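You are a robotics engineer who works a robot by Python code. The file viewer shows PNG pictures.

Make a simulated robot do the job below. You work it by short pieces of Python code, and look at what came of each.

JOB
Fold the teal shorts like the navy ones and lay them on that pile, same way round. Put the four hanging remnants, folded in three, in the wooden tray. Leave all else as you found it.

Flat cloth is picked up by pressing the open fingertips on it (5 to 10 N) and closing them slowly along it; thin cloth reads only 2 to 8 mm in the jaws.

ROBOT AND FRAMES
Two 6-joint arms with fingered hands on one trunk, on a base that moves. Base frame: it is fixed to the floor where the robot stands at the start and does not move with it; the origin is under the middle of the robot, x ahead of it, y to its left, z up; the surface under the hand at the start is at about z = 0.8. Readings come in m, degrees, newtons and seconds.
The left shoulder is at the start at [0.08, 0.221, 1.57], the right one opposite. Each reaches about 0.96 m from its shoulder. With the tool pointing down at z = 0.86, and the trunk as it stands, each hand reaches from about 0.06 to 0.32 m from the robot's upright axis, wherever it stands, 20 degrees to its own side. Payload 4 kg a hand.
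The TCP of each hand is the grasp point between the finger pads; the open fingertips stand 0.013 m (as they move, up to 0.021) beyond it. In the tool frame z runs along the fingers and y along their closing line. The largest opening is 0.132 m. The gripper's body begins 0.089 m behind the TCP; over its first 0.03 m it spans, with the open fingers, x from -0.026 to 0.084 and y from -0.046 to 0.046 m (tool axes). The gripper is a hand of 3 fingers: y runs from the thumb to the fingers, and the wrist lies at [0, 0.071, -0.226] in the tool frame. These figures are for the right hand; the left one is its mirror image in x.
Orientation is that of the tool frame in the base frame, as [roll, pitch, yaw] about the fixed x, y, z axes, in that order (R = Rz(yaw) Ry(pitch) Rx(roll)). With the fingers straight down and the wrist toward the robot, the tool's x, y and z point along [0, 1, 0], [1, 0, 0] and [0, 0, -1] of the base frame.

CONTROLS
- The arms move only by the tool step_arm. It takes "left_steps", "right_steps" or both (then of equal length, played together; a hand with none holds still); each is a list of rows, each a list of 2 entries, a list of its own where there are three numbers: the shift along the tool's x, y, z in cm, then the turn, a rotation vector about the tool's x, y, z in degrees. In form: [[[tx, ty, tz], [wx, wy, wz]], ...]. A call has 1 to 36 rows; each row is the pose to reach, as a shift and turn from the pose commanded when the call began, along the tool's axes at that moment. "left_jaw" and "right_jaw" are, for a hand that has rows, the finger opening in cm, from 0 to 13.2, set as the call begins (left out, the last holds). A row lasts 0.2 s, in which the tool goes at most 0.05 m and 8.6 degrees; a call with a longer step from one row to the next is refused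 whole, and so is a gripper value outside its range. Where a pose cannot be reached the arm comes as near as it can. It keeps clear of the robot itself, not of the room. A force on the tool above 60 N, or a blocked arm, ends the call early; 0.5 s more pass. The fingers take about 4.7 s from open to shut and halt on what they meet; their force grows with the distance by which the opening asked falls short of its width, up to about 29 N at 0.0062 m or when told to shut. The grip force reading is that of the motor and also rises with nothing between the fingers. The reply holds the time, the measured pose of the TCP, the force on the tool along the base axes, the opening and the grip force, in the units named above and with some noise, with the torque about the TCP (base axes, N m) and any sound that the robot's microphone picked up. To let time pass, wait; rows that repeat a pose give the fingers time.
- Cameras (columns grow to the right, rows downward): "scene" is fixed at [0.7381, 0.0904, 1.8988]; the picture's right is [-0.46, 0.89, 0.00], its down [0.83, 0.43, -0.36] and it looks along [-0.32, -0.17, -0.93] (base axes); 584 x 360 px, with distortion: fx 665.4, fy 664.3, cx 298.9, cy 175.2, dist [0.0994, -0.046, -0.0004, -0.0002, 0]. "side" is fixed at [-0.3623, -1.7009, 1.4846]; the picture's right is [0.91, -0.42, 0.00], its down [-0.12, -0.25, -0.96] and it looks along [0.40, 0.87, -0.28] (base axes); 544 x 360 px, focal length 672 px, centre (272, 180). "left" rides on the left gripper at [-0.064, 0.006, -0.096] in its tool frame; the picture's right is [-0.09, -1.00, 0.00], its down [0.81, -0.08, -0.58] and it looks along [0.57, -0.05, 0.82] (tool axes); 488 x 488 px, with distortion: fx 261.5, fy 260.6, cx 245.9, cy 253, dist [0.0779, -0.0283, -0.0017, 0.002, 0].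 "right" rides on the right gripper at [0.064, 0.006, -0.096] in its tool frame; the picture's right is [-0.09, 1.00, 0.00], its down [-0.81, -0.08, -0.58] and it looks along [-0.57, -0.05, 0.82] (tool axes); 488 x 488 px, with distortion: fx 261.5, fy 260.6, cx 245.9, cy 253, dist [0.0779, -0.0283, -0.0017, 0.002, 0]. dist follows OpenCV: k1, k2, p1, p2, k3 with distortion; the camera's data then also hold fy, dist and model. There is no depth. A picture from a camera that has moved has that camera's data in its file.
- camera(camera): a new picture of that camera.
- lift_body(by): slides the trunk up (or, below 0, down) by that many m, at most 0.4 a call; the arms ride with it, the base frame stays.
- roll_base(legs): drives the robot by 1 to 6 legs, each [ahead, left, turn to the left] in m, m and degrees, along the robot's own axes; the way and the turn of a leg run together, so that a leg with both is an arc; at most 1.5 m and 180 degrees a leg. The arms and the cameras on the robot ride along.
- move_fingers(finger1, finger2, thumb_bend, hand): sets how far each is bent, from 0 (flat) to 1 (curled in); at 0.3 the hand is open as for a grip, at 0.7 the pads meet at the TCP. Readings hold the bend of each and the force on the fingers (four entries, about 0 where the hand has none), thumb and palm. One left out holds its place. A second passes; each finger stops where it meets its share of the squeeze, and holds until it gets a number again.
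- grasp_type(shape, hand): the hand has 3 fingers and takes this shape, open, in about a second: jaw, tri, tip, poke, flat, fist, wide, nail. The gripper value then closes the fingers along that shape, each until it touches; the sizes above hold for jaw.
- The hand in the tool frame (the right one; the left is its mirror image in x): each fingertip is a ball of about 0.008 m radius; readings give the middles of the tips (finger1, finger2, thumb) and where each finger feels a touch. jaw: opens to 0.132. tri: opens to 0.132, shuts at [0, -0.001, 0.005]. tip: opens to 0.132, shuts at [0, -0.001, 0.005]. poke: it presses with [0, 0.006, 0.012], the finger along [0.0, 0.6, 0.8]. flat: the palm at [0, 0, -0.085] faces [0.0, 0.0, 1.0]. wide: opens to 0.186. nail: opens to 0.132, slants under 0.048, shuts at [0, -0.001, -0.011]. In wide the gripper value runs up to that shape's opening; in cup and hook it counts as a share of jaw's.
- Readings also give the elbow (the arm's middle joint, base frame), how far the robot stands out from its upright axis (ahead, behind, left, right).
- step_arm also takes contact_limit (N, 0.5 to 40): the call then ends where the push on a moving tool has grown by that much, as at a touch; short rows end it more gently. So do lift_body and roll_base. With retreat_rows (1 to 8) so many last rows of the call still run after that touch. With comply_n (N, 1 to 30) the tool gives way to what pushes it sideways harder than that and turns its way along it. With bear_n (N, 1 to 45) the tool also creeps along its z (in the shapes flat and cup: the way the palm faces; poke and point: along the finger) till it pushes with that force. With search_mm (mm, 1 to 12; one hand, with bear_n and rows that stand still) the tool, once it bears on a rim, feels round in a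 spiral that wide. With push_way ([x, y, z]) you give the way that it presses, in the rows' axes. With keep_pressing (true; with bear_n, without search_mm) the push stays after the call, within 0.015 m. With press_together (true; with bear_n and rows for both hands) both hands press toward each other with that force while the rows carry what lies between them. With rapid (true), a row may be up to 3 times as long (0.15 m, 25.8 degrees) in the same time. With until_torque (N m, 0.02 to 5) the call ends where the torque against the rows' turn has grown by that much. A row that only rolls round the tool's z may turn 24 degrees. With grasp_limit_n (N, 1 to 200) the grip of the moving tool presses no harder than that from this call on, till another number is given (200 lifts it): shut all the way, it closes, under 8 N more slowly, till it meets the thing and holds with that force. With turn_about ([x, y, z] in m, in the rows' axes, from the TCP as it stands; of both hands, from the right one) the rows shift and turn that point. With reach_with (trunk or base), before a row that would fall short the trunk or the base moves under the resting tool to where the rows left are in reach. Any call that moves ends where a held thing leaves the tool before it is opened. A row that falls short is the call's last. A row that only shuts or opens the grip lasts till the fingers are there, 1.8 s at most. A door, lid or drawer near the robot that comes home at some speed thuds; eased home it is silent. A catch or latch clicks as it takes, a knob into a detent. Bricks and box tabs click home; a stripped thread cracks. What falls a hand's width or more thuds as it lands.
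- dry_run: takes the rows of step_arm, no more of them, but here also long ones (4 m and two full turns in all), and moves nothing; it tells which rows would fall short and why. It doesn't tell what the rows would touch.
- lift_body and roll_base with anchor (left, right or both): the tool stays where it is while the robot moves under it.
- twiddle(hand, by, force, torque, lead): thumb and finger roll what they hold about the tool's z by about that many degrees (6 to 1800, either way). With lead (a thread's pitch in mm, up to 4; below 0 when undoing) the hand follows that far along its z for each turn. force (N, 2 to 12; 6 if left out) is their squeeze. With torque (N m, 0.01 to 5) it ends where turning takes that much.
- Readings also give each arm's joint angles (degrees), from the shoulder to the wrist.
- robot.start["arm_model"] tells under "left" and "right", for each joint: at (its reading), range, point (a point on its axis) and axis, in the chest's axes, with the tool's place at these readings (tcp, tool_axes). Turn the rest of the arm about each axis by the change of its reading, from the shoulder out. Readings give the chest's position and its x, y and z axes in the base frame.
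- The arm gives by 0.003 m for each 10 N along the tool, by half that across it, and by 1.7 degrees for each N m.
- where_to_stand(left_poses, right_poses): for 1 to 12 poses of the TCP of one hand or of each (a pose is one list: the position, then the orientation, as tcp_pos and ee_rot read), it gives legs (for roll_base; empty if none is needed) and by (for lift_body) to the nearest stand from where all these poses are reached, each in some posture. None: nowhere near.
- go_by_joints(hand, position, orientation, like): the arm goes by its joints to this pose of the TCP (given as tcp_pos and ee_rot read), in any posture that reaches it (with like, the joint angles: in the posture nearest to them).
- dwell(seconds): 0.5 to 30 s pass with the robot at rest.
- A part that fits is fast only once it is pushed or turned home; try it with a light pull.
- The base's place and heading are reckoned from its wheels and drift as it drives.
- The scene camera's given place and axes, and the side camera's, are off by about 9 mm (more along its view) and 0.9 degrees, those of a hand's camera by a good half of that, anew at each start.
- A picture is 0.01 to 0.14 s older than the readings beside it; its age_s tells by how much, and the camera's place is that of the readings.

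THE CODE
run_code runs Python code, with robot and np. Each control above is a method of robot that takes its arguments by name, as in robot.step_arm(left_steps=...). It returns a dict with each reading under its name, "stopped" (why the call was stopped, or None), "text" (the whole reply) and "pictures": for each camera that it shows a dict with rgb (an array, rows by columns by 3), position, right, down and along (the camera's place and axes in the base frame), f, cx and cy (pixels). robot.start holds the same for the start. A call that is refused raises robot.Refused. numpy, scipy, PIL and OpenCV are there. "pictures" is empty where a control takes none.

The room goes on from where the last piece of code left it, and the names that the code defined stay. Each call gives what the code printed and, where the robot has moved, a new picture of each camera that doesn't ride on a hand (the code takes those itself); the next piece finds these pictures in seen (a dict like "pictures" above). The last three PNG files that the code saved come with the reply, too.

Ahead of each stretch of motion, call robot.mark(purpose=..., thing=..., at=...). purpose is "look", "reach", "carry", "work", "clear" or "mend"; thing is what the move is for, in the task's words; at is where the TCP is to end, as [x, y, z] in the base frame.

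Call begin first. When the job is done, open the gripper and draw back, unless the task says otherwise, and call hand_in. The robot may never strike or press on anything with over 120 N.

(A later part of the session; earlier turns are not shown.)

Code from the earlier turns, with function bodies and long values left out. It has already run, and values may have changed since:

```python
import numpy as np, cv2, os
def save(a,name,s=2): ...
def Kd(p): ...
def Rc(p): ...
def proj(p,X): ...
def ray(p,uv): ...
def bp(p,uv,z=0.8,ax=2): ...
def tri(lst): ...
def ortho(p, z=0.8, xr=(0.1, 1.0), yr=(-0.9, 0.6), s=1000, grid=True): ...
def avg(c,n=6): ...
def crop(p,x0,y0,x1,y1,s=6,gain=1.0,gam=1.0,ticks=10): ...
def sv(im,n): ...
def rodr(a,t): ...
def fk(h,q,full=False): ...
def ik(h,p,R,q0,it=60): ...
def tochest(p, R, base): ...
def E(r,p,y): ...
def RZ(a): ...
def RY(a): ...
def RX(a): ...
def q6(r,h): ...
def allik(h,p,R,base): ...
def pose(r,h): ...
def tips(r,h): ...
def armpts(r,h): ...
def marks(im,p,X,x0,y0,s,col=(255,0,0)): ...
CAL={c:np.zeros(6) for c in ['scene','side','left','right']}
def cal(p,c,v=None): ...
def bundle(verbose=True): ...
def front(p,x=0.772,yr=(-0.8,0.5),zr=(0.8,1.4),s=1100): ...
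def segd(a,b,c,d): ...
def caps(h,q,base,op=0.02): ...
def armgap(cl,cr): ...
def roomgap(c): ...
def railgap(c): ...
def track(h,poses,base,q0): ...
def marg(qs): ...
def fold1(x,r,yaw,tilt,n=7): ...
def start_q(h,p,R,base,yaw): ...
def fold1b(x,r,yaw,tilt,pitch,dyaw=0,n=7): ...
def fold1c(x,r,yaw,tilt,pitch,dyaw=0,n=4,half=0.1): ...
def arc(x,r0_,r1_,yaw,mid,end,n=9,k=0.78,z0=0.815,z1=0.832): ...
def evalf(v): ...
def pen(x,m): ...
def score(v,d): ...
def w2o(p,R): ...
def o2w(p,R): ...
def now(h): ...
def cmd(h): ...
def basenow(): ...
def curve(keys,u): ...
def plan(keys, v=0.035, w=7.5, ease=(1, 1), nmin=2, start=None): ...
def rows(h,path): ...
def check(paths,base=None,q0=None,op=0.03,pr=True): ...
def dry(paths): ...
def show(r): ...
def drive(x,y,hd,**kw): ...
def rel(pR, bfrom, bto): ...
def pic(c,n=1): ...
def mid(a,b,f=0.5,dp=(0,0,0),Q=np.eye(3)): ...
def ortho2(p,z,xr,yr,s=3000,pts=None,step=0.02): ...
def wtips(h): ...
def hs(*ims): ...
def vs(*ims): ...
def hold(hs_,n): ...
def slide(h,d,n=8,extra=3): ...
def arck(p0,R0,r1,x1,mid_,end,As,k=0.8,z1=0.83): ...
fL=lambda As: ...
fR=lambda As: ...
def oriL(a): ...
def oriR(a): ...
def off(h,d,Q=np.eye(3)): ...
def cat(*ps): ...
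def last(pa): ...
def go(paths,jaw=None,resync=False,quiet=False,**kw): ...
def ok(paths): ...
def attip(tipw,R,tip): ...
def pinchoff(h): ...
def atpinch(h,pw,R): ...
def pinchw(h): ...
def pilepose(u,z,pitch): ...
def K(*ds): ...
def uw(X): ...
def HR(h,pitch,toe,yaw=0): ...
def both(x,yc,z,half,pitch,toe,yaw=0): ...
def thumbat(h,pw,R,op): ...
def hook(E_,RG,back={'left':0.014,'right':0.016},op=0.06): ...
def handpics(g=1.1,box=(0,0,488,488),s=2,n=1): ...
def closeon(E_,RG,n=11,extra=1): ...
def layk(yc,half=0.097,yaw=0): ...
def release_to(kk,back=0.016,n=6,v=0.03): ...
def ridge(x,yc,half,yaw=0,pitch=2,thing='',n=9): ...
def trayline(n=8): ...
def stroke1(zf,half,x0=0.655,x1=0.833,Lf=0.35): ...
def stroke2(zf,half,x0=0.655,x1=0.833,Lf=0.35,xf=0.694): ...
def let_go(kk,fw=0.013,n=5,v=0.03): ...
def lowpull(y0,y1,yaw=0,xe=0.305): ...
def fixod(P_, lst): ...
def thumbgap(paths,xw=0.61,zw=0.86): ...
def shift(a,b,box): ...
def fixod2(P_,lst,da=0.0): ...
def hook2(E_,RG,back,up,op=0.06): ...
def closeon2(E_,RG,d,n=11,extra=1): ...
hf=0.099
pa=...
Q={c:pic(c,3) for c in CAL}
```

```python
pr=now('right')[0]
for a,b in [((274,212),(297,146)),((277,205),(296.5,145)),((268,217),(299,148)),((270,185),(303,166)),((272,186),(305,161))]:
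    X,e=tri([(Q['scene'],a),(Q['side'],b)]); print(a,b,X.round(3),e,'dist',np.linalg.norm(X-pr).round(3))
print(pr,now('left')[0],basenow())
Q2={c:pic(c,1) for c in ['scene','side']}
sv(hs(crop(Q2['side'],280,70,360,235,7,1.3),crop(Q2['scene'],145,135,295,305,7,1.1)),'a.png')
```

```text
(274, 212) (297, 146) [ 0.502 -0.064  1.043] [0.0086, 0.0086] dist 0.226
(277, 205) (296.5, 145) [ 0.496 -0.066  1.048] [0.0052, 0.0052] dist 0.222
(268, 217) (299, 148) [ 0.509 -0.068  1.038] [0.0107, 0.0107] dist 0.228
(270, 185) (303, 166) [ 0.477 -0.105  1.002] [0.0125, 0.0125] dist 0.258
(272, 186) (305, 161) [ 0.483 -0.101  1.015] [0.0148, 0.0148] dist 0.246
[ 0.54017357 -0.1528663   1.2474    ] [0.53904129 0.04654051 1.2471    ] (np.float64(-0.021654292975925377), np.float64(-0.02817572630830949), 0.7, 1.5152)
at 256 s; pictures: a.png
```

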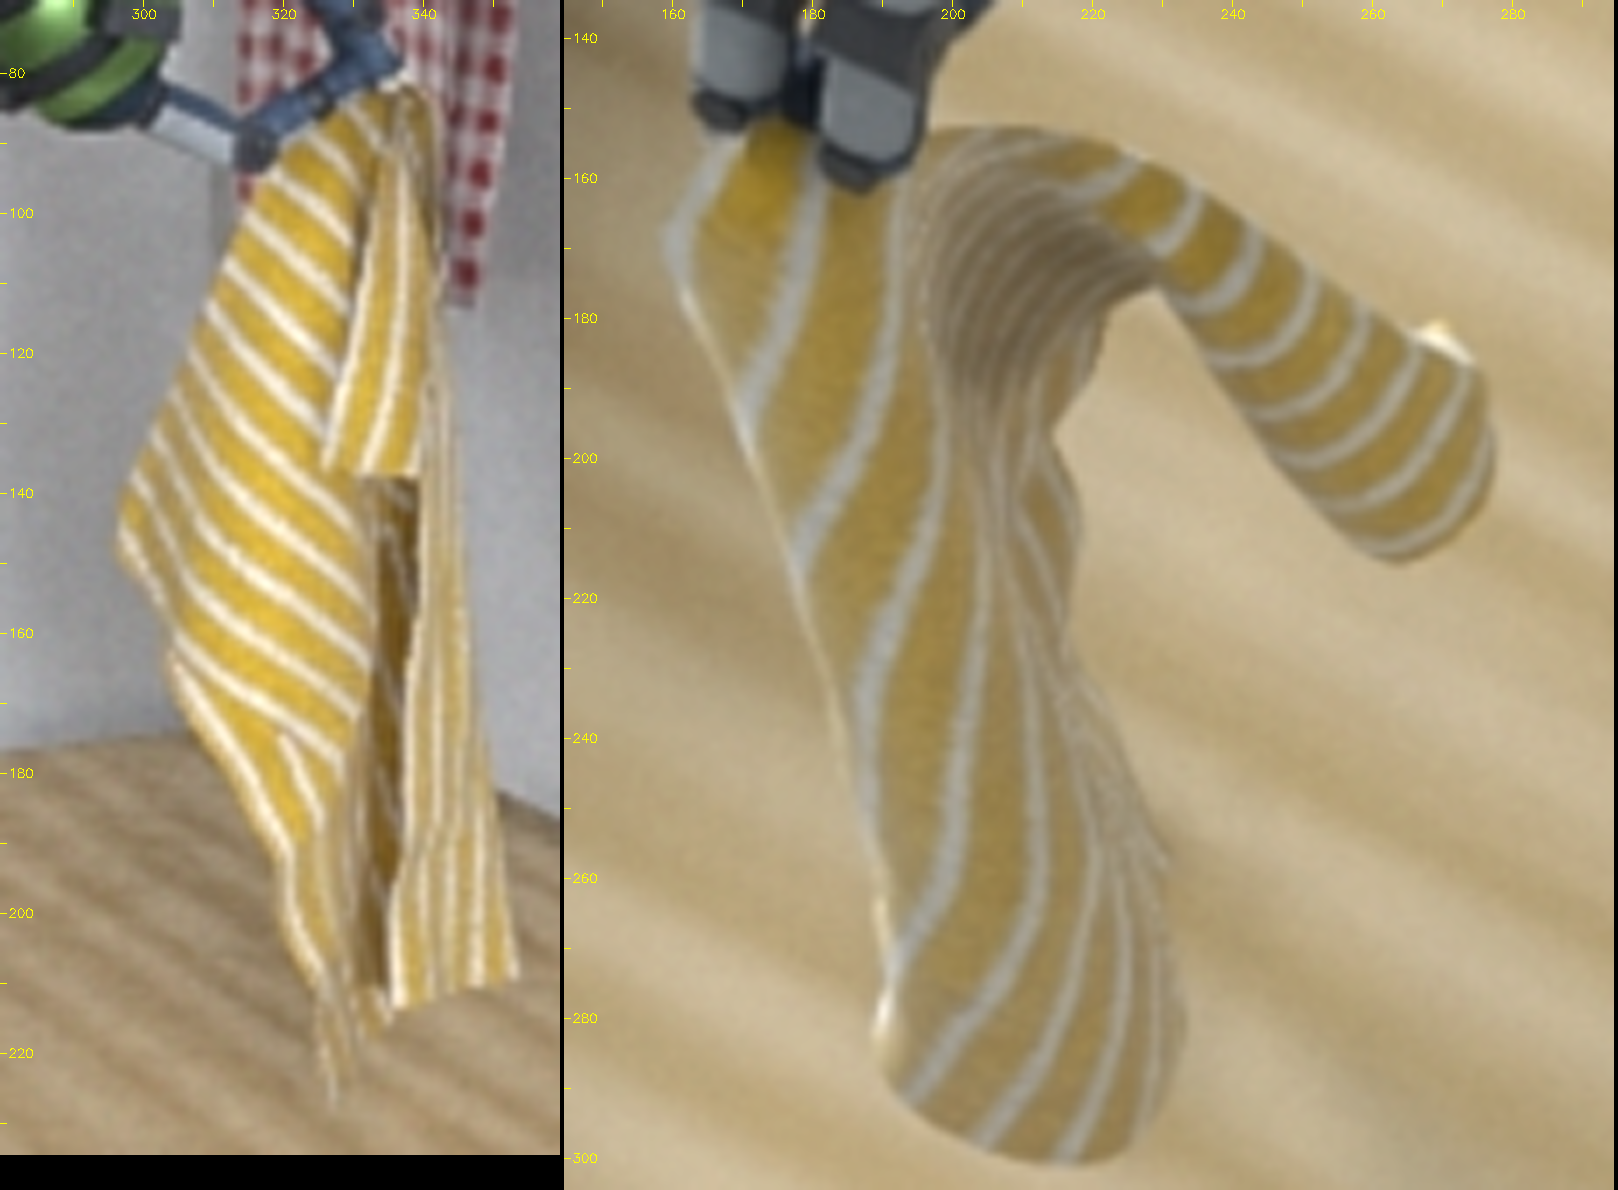

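```python
from scipy.spatial.transform import Rotation as Rot
def nrm(v): v=np.array(v,float); return v/np.linalg.norm(v)
tip=np.array([0.498,-0.066,1.047]); pr=now('right')[0]
u=nrm(tip-(pr+[0,0,-0.008])); hh=nrm([u[0],u[1],0]); n=nrm(np.array([0,0,1.])-u*u[2]); c=np.cross(n,u)
print(u.round(2),n.round(2),c.round(2))
if c[0]<0: c=-c
def lobeR(u,n,c,tilt=0):
    z=-n; y=c; x=np.cross(y,z); R=np.stack([x,y,z],1); return R@RY(tilt)
for tilt in [0,15,-15]:
    Rg=lobeR(u,n,c,tilt); G=tip-u*0.024-n*0.010
    pre=(G-Rg[:,2]*0.075,Rg)
    p0,R0=cmd('left'); Rm=(Rot.from_matrix(R0)*Rot.from_rotvec(0.5*(Rot.from_matrix(R0).inv()*Rot.from_matrix(Rg)).as_rotvec())).as_matrix()
    pa=plan({'left':[(np.array([0.50,0.04,1.17]),Rm),pre,(G,Rg)]},v=0.03)
    print(tilt,Rg[:,2].round(2),G.round(3),'turn',np.degrees((Rot.from_matrix(R0).inv()*Rot.from_matrix(Rg)).magnitude()).round())
    check(pa,op=0.08); print(ok(pa))
```

```text
[-0.2   0.4  -0.89] [-0.39  0.8   0.45] [-0.9  -0.44  0.  ]
0 [ 0.39 -0.8  -0.45] [ 0.507 -0.084  1.064] turn 88.0
left n 17 err 0.0001 margin 2 |q5|min 101 elbow min 91 max dq 9 end [-9.0, 8.0, 91.0, 71.0, -101.0, 24.0]
armgap 0.023 room 0.200 rail 0.181
True
15 [ 0.33 -0.67 -0.66] [ 0.507 -0.084  1.064] turn 83.0
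left n 16 err 0.0339 margin 0 |q5|min 103 elbow min 94 max dq 8 end [-13.0, 11.0, 94.0, 62.0, -107.0, 39.0]
armgap 0.023 room 0.201 rail 0.181
left hand would fall short: row 7, 8, 9, 10, 11, 12 (row 7: joint 5 at its end (1 is at the shoulder); short by 0.011 m and 8.0 degrees; another posture of the arm reaches the last pose; with reach_with the robot looks for a place from which the rows are in reach)
left fingertips at the last pose, as now bent (base frame): [[0.507, -0.111, 1.069], [0.5, -0.097, 1.051], [0.495, -0.105, 1.063]]
False
-15 [ 0.43 -0.88 -0.2 ] [ 0.507 -0.084  1.064] turn 95.0
left n 18 err 0.0001 margin 7 |q5|min 98 elbow min 84 max dq 9 end [-7.0, 6.0, 84.0, 81.0, -98.0, 6.0]
armgap 0.024 room 0.177 rail 0.181
True
at 256 s; pictures: scene, side
```

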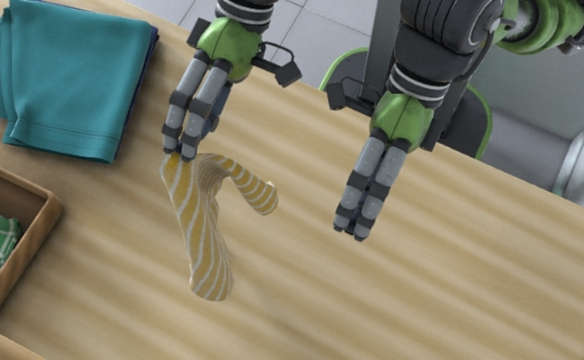

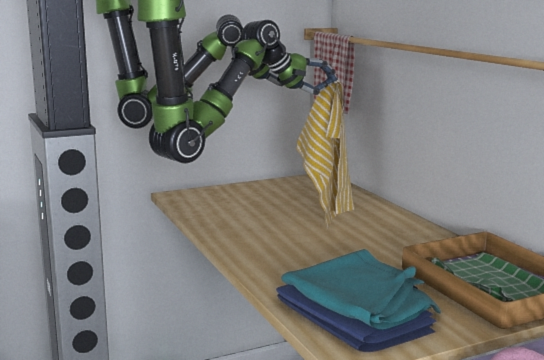

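```python
Rg=lobeR(u,n,c,-7); G=tip-u*0.024-n*0.010
pre=(G-Rg[:,2]*0.06,Rg)
p0,R0=cmd('left'); Rm=(Rot.from_matrix(R0)*Rot.from_rotvec(0.5*(Rot.from_matrix(R0).inv()*Rot.from_matrix(Rg)).as_rotvec())).as_matrix()
pa=plan({'left':[(np.array([0.505,0.035,1.16]),Rm),pre]},v=0.03); check(pa,op=0.075); assert ok(pa)
robot.mark(purpose='mend',thing='yellow remnant',at=pre[0].round(3).tolist())
go(pa,jaw=7.5)
Q={c_:pic(c_,1) for c_ in CAL}
im=crop(Q['left'],0,0,488,488,2,1.1); marks(im,Q['left'],[tip,G,tip-u*0.05,tip-u*0.1],0,0,2)
im2=crop(Q['scene'],170,130,330,290,6,1.1); marks(im2,Q['scene'],np.vstack([wtips('left'),[tip,G]]),170,130,6)
sv(hs(im,im2),'a.png')
im=crop(Q['side'],250,70,360,235,7,1.3); marks(im,Q['side'],np.vstack([wtips('left'),[tip,G]]),250,70,7); sv(im,'b.png')
```

```text
left n 15 err 0.0000 margin 8 |q5|min 102 elbow min 97 max dq 9 end [-1.0, 2.0, 97.0, 77.0, -107.0, 18.0]
armgap 0.023 room 0.201 rail 0.182
t 259.4 stopped None base [-0.0247, -0.0394, -0.2] chest z 1.5152
  left [0.4814, -0.0316, 1.0821] [-179.7, 70.5, 115.5] F [2.8, 2.8, -1.8] w 0.0769 gf 0.0 ff [0.1, 0.0, 0.0, 0.0, 0.0, 0.0] tips [[-0.0122, 0.0455, 0.0046], [0.0118, 0.0465, 0.0066], [0.0003, -0.0465, 0.0053]] q [-2.0, 2.0, 97.0, 77.0, -106.0, 18.0]
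  right [0.5401, -0.1527, 1.2472] [102.0, 0.2, 90.0] F [-5.1, 0.1, 1.7] w 0.0 gf 29.3 ff [0.0, 0.1, 0.1, 0.1, 0.1, 0.0] tips [[0.0121, 0.0038, 0.0055], [-0.0121, -0.0006, 0.0051], [0.0007, -0.0064, 0.0023]] q [-17.0, -2.0, 139.0, -10.0, -100.0, 11.0]
   ["left joints allow a turn about the tool's z of: [180.0, -140.0]"]
at 259 s; pictures: scene, side, a.png, b.png
```

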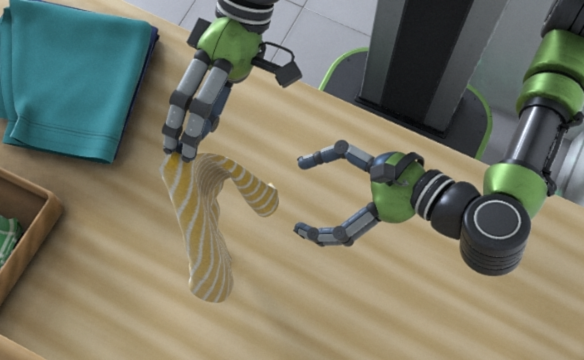

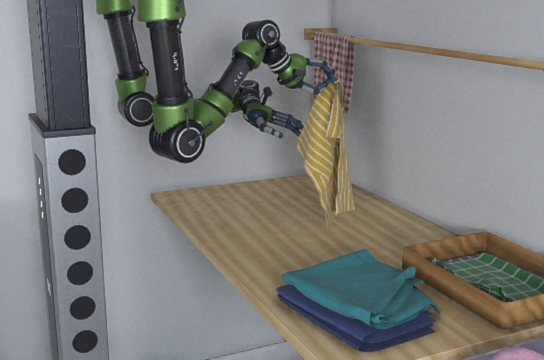

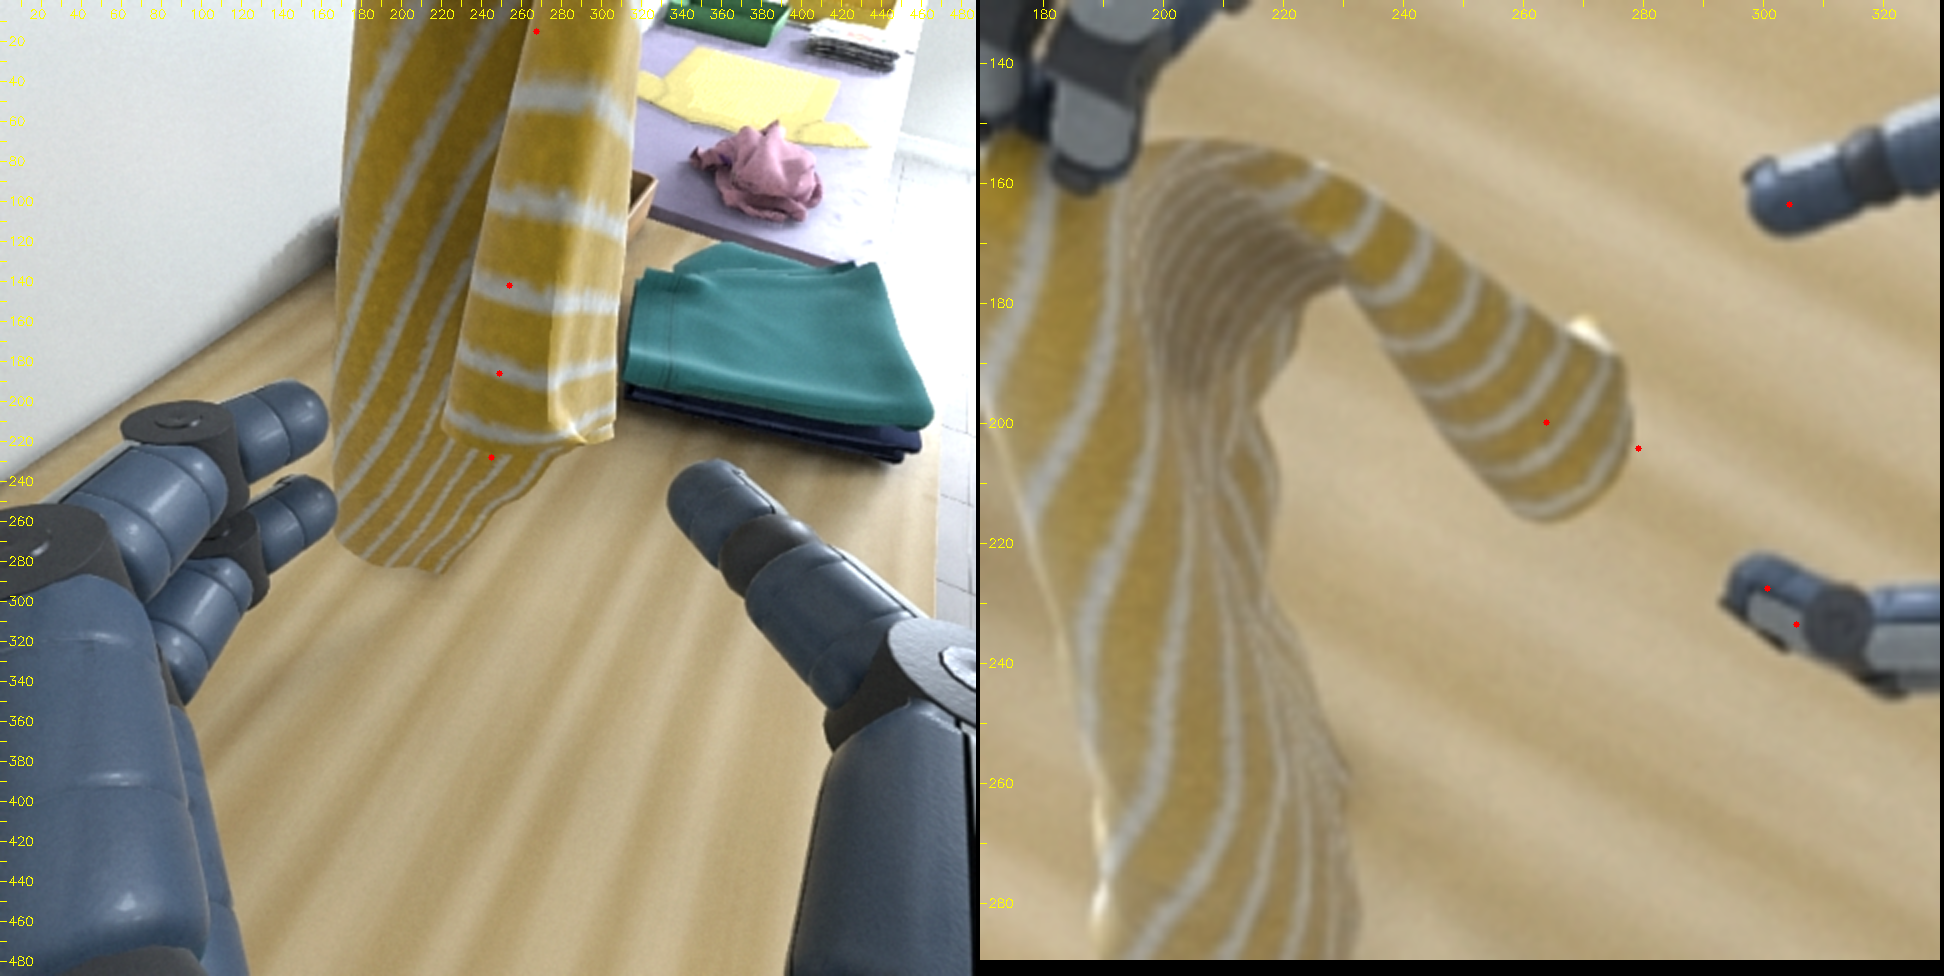

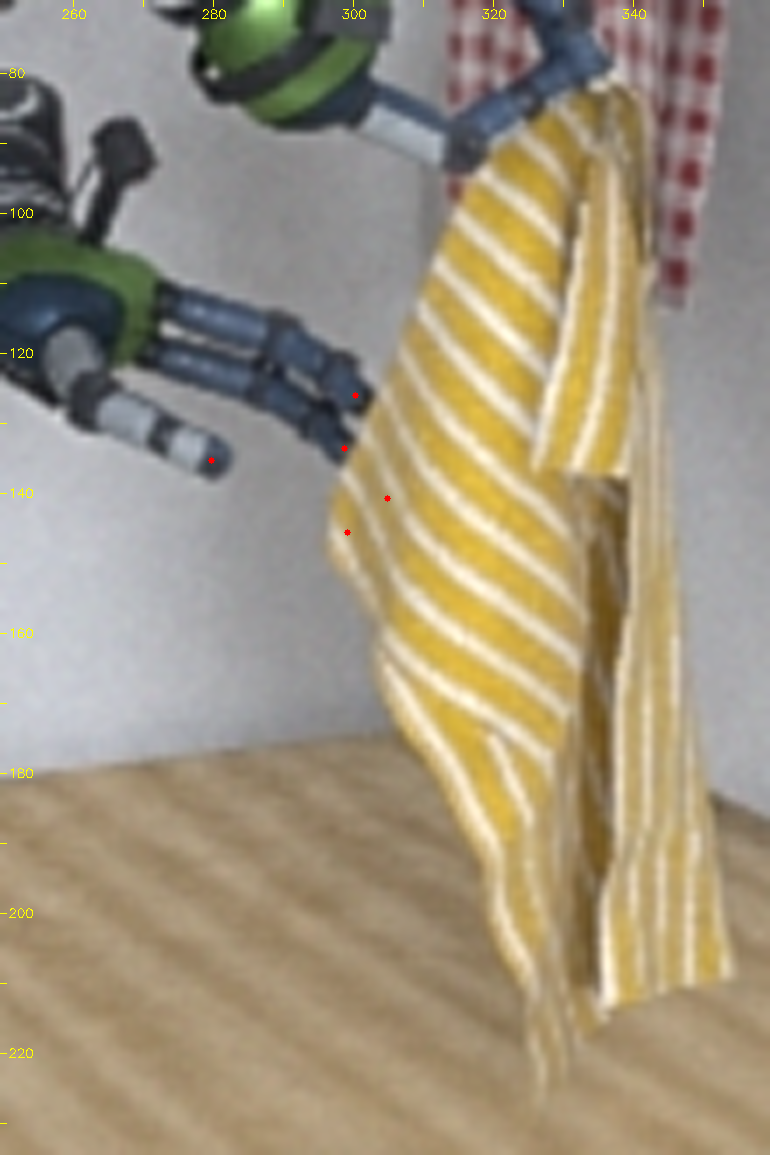

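```python
for a,b in [((279,219),(277.5,198)),((265,224),(275,208)),((245,225),(268,215))]:
    print(tri([(Q['left'],a),(Q['scene'],b)]),tri([(Q['left'],a),(Q['side'],(296.5,145))]))
p,R=now('left')
# depth from stripe spacing along the crease
rs=[ray(Q['left'],uv)[0] for uv in [(276,216),(275,188),(277,151),(280,104),(285,49)]]; o=np.array(Q['left']['position'])
from scipy.optimize import least_squares
def f(t):
    X=o+np.array(rs)*t[:,None]; d=np.diff(X,axis=0); return np.r_[(np.linalg.norm(d,axis=1)-0.0198)*1000,np.diff(d,axis=0).ravel()*300]
s=least_squares(f,np.full(5,0.16)); X=o+np.array(rs)*s.x[:,None]; print(X.round(4),s.cost); print(((X-p)@R).round(4))
print('G',G.round(4),((G-p)@R).round(4))
for uv in [(225,182),(308,184)]:
    print(uv,[((o+ray(Q['left'],uv)[0]*t-p)@R).round(4).tolist() for t in (0.165,0.175)])
```

```text
(array([ 0.4867488 , -0.07506246,  1.0516738 ]), [0.0066, 0.0066]) (array([ 0.48219468, -0.0796671 ,  1.05292617]), [0.0005, 0.0005])
(array([ 0.49640508, -0.0751163 ,  1.03996637]), [0.0083, 0.0083]) (array([ 0.48733878, -0.07180597,  1.051255  ]), [0.0006, 0.0006])
(array([ 0.50926876, -0.0797217 ,  1.02737855]), [0.0052, 0.0052]) (array([ 0.49485343, -0.06299877,  1.05026939]), [0.0037, 0.0037])
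[[ 0.4836 -0.0772  1.0565]
 [ 0.4886 -0.0782  1.0754]
 [ 0.4931 -0.082   1.0944]
 [ 0.4981 -0.0876  1.1133]
 [ 0.5025 -0.0936  1.1311]] 0.8445687523806004
[[ 0.0102 -0.018   0.0481]
 [-0.0087 -0.014   0.0447]
 [-0.0284 -0.0117  0.0435]
 [-0.0486 -0.0097  0.044 ]
 [-0.0679 -0.0084  0.0449]]
G [ 0.5066 -0.0837  1.064 ] [-0.0022 -0.0003  0.0607]
(225, 182) [[-0.0047, 0.0146, 0.0577], [-0.0012, 0.0151, 0.0671]]
(308, 184) [[-0.0093, -0.0343, 0.0539], [-0.0061, -0.0368, 0.0631]]
at 259 s; pictures: none, as the robot has not moved
```

```python
p,R=cmd('left')
k1=(p+R@np.array([-0.009,-0.011,0.022]),R); k2=(p+R@np.array([-0.011,-0.012,0.054]),R)
pa=plan({'left':[k1,k2]},v=0.016); pb={'left':pa['left']+[k2]}
check(pb,op=0.075); assert ok(pb)
robot.mark(purpose='mend',thing='yellow remnant',at=k2[0].round(3).tolist())
go(pa,quiet=True)
Q={c_:pic(c_,1) for c_ in CAL}
go({'left':[k2]*2},jaw=0)
Q2={c_:pic(c_,1) for c_ in CAL}
sv(hs(crop(Q['left'],0,0,488,488,2,1.1),crop(Q2['left'],0,0,488,488,2,1.1)),'a.png')
sv(hs(crop(Q2['scene'],170,130,330,290,6,1.1),crop(Q2['side'],250,70,360,235,6,1.3)),'b.png')
```

```text
left n 7 err 0.0002 margin 9 |q5|min 99 elbow min 92 max dq 2 end [-9.0, 5.0, 92.0, 76.0, -99.0, 18.0]
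armgap 0.090 room 0.201 rail 0.182
t 264.6 stopped None base [-0.0247, -0.0395, -0.2] chest z 1.5152
  left [0.4949, -0.0862, 1.0745] [-179.4, 70.5, 115.8] F [2.9, 2.1, -0.8] w 0.0 gf 29.5 ff [0.1, 0.0, 0.0, 0.0, 0.0, 0.0] tips [[-0.0114, 0.0048, 0.0061], [0.0121, 0.006, 0.0057], [0.0004, -0.0048, 0.003]] q [-9.0, 5.0, 92.0, 76.0, -98.0, 18.0]
  right [0.5401, -0.1524, 1.2471] [102.0, 0.2, 90.0] F [-5.4, 0.2, 0.3] w 0.0 gf 29.4 ff [0.0, 0.0, 0.1, 0.0, 0.0, 0.0] tips [[0.0121, 0.0038, 0.0055], [-0.0121, -0.0006, 0.0051], [0.0007, -0.0064, 0.0023]] q [-17.0, -2.0, 139.0, -11.0, -100.0, 11.0]
   ['left_mean force: [2.59, 2.38, -1.6]', 'right_mean force: [-5.2, 0.05, 1.21]', "left joints allow a turn about the tool's z of: [190.0, -140.0]"]
at 265 s; pictures: scene, side, a.png, b.png
```

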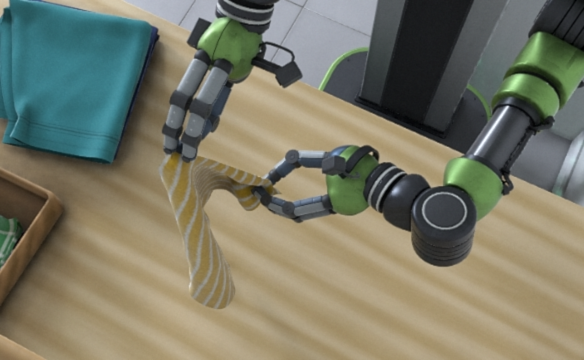

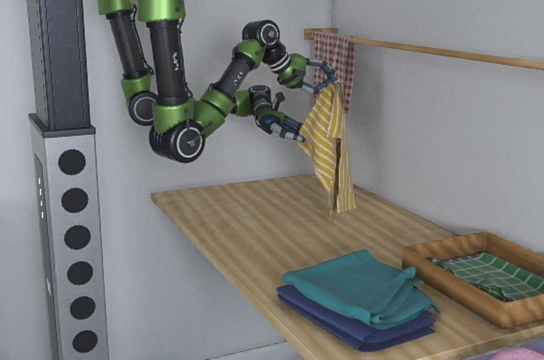

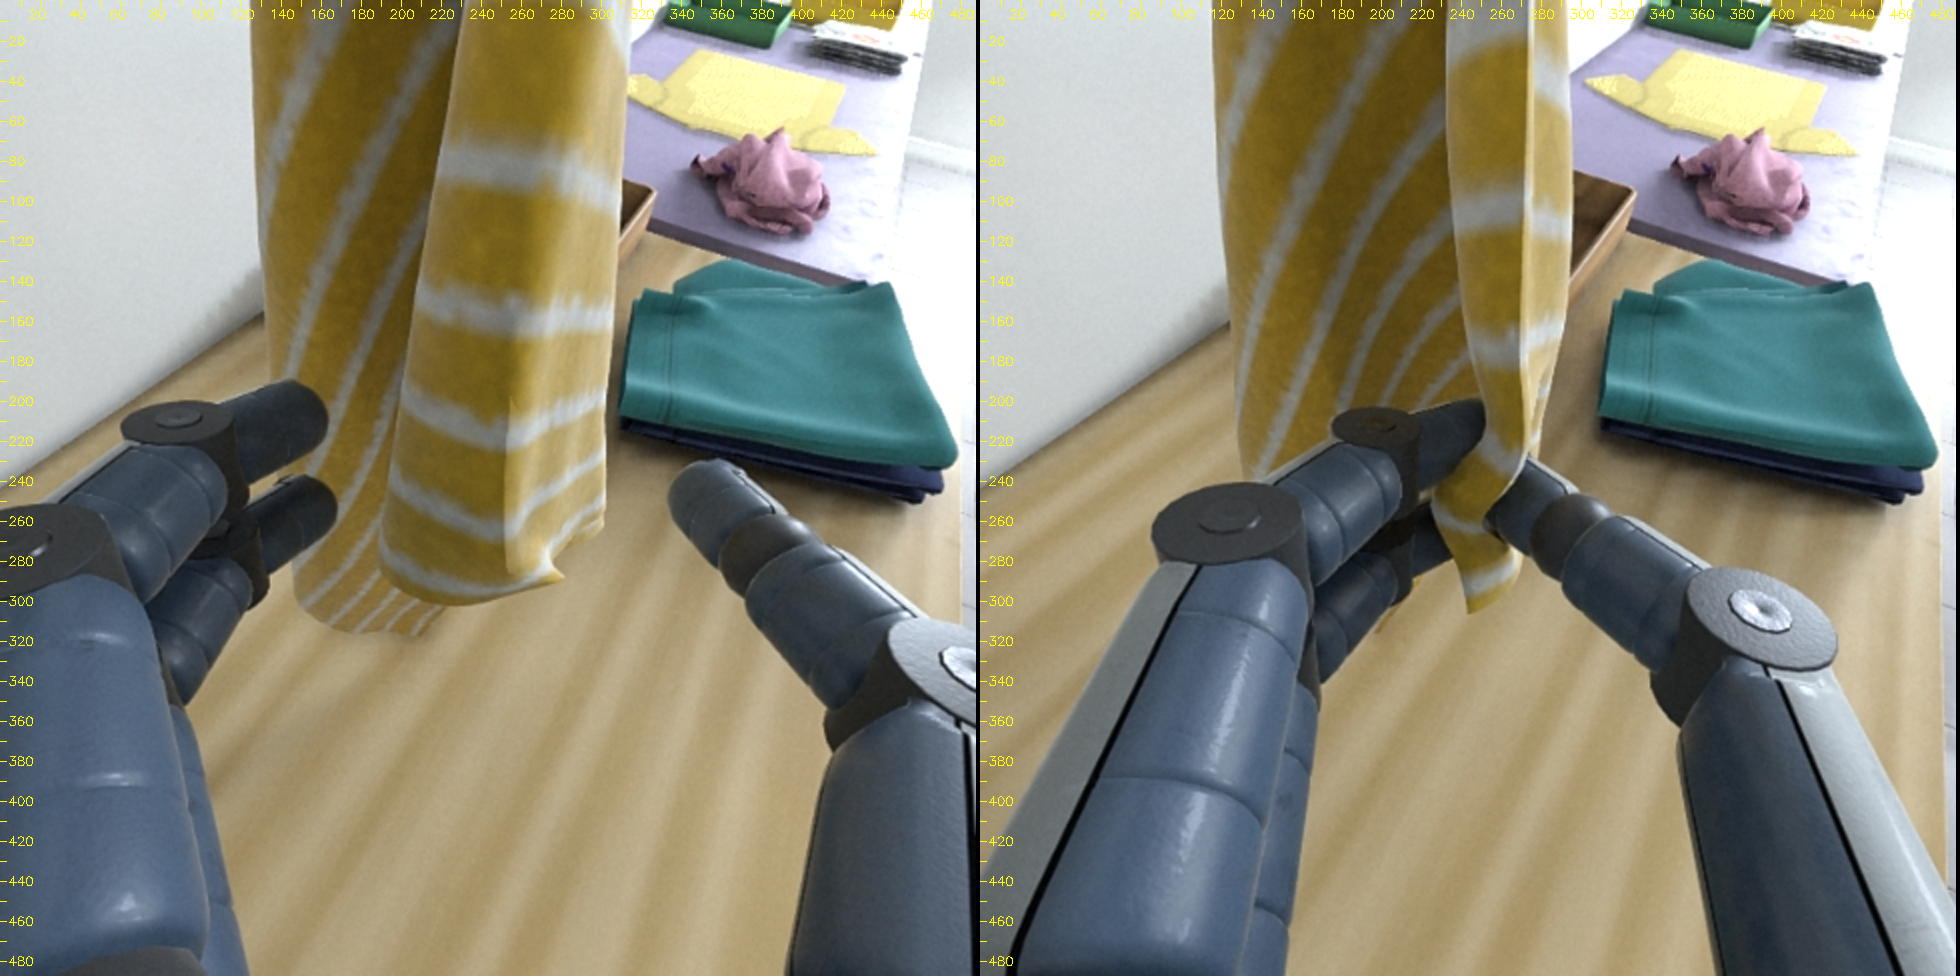

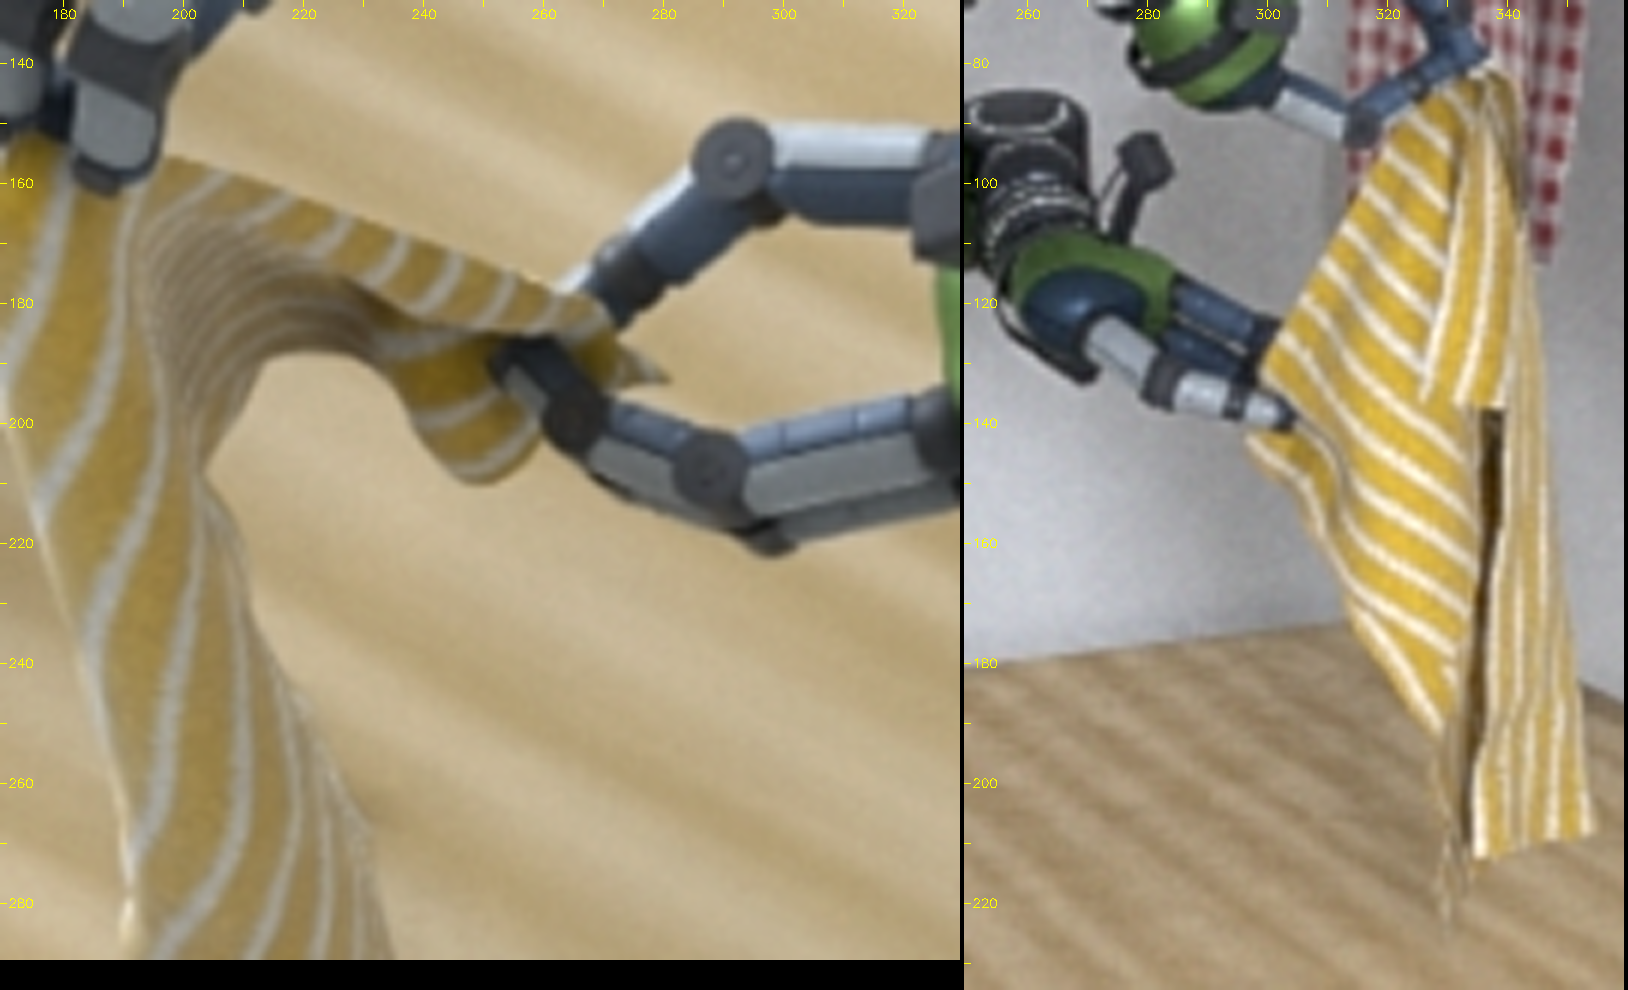

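```python
from scipy.spatial.transform import Slerp
pl,Rl=cmd('left'); pr,Rr=cmd('right')
hf=0.0945; T=both(0.537,pr[1]+hf,1.248,hf,78,5,0.7)
d0=pl-pr; d1=T['left'][0]+[-0.006,0,0]-pr
sl=Slerp([0,1],Rot.from_matrix([Rl,T['left'][1]])); sr=Slerp([0,1],Rot.from_matrix([Rr,T['right'][1]]))
ks={'left':[],'right':[]}
for t in [0.25,0.5,0.75,1.0]:
    d=nrm(nrm(d0)*(1-t)+nrm(d1)*t)*(0.187 if t<1 else np.linalg.norm(d1))
    ks['left'].append((pr+d,sl(t).as_matrix())); ks['right'].append((pr,sr(t).as_matrix()))
pa=plan(ks,v=0.022,w=6); check(pa,op=0.0); print([round(float(np.linalg.norm(a[0]-b[0])),3) for a,b in zip(pa['left'],pa['right'])]); assert ok(pa)
robot.mark(purpose='mend',thing='yellow remnant',at=last(pa)['left'][0].round(3).tolist())
go(pa)
```

```text
left n 17 err 0.0001 margin 11 |q5|min 99 elbow min 94 max dq 7 end [-29.0, 1.0, 136.0, -14.0, -101.0, 16.0]
right n 17 err 0.0000 margin 8 |q5|min 100 elbow min 139 max dq 0 end [-14.0, -2.0, 139.0, -6.0, -100.0, 6.0]
armgap 0.027 room 0.201 rail 0.188
[0.191, 0.19, 0.189, 0.188, 0.187, 0.187, 0.187, 0.187, 0.187, 0.187, 0.187, 0.187, 0.187, 0.188, 0.189, 0.189, 0.189]
t 270.1 stopped None base [-0.0247, -0.0395, -0.2] chest z 1.5152
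  left [0.5297, 0.0366, 1.2453] [102.2, 0.1, 84.6] F [3.7, 0.8, -0.9] w 0.0 gf 28.6 ff [0.0, 0.0, 0.0, 0.0, 0.0, 0.1] tips [[-0.0119, 0.0047, 0.0052], [0.0112, 0.0053, 0.0056], [0.0004, -0.0048, 0.003]] q [-29.0, 1.0, 136.0, -15.0, -101.0, 17.0]
  right [0.5402, -0.1522, 1.2473] [102.3, 0.0, 94.8] F [-4.6, 1.0, 2.1] w 0.0 gf 28.9 ff [0.0, 0.0, 0.1, 0.0, 0.0, 0.0] tips [[0.0121, 0.0038, 0.0055], [-0.0121, -0.0006, 0.0051], [0.0007, -0.0064, 0.0023]] q [-14.0, -2.0, 140.0, -6.0, -100.0, 6.0]
   ["left joints allow a turn about the tool's z of: [200.0, -140.0]", "right joints allow a turn about the tool's z of: [160.0, -180.0]"]
at 270 s; pictures: scene, side
```

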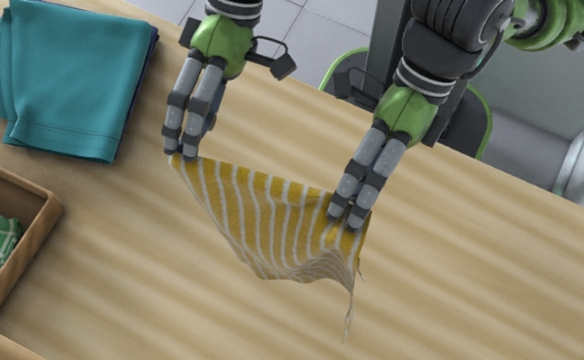

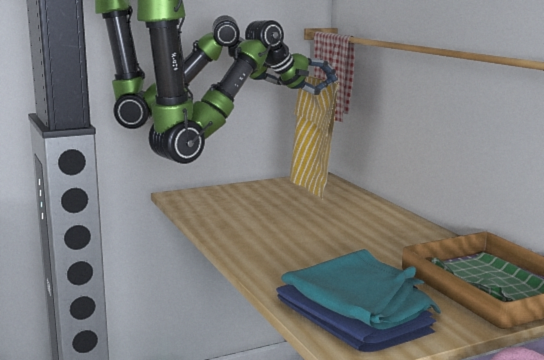

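```python
Q=handpics()
sv(crop(Q['side'],250,60,360,230,6,1.3),'b.png')
sv(crop(Q['scene'],130,120,420,320,6,1.1),'c.png')
```

```text
at 272 s; pictures: a.png, b.png, c.png
```

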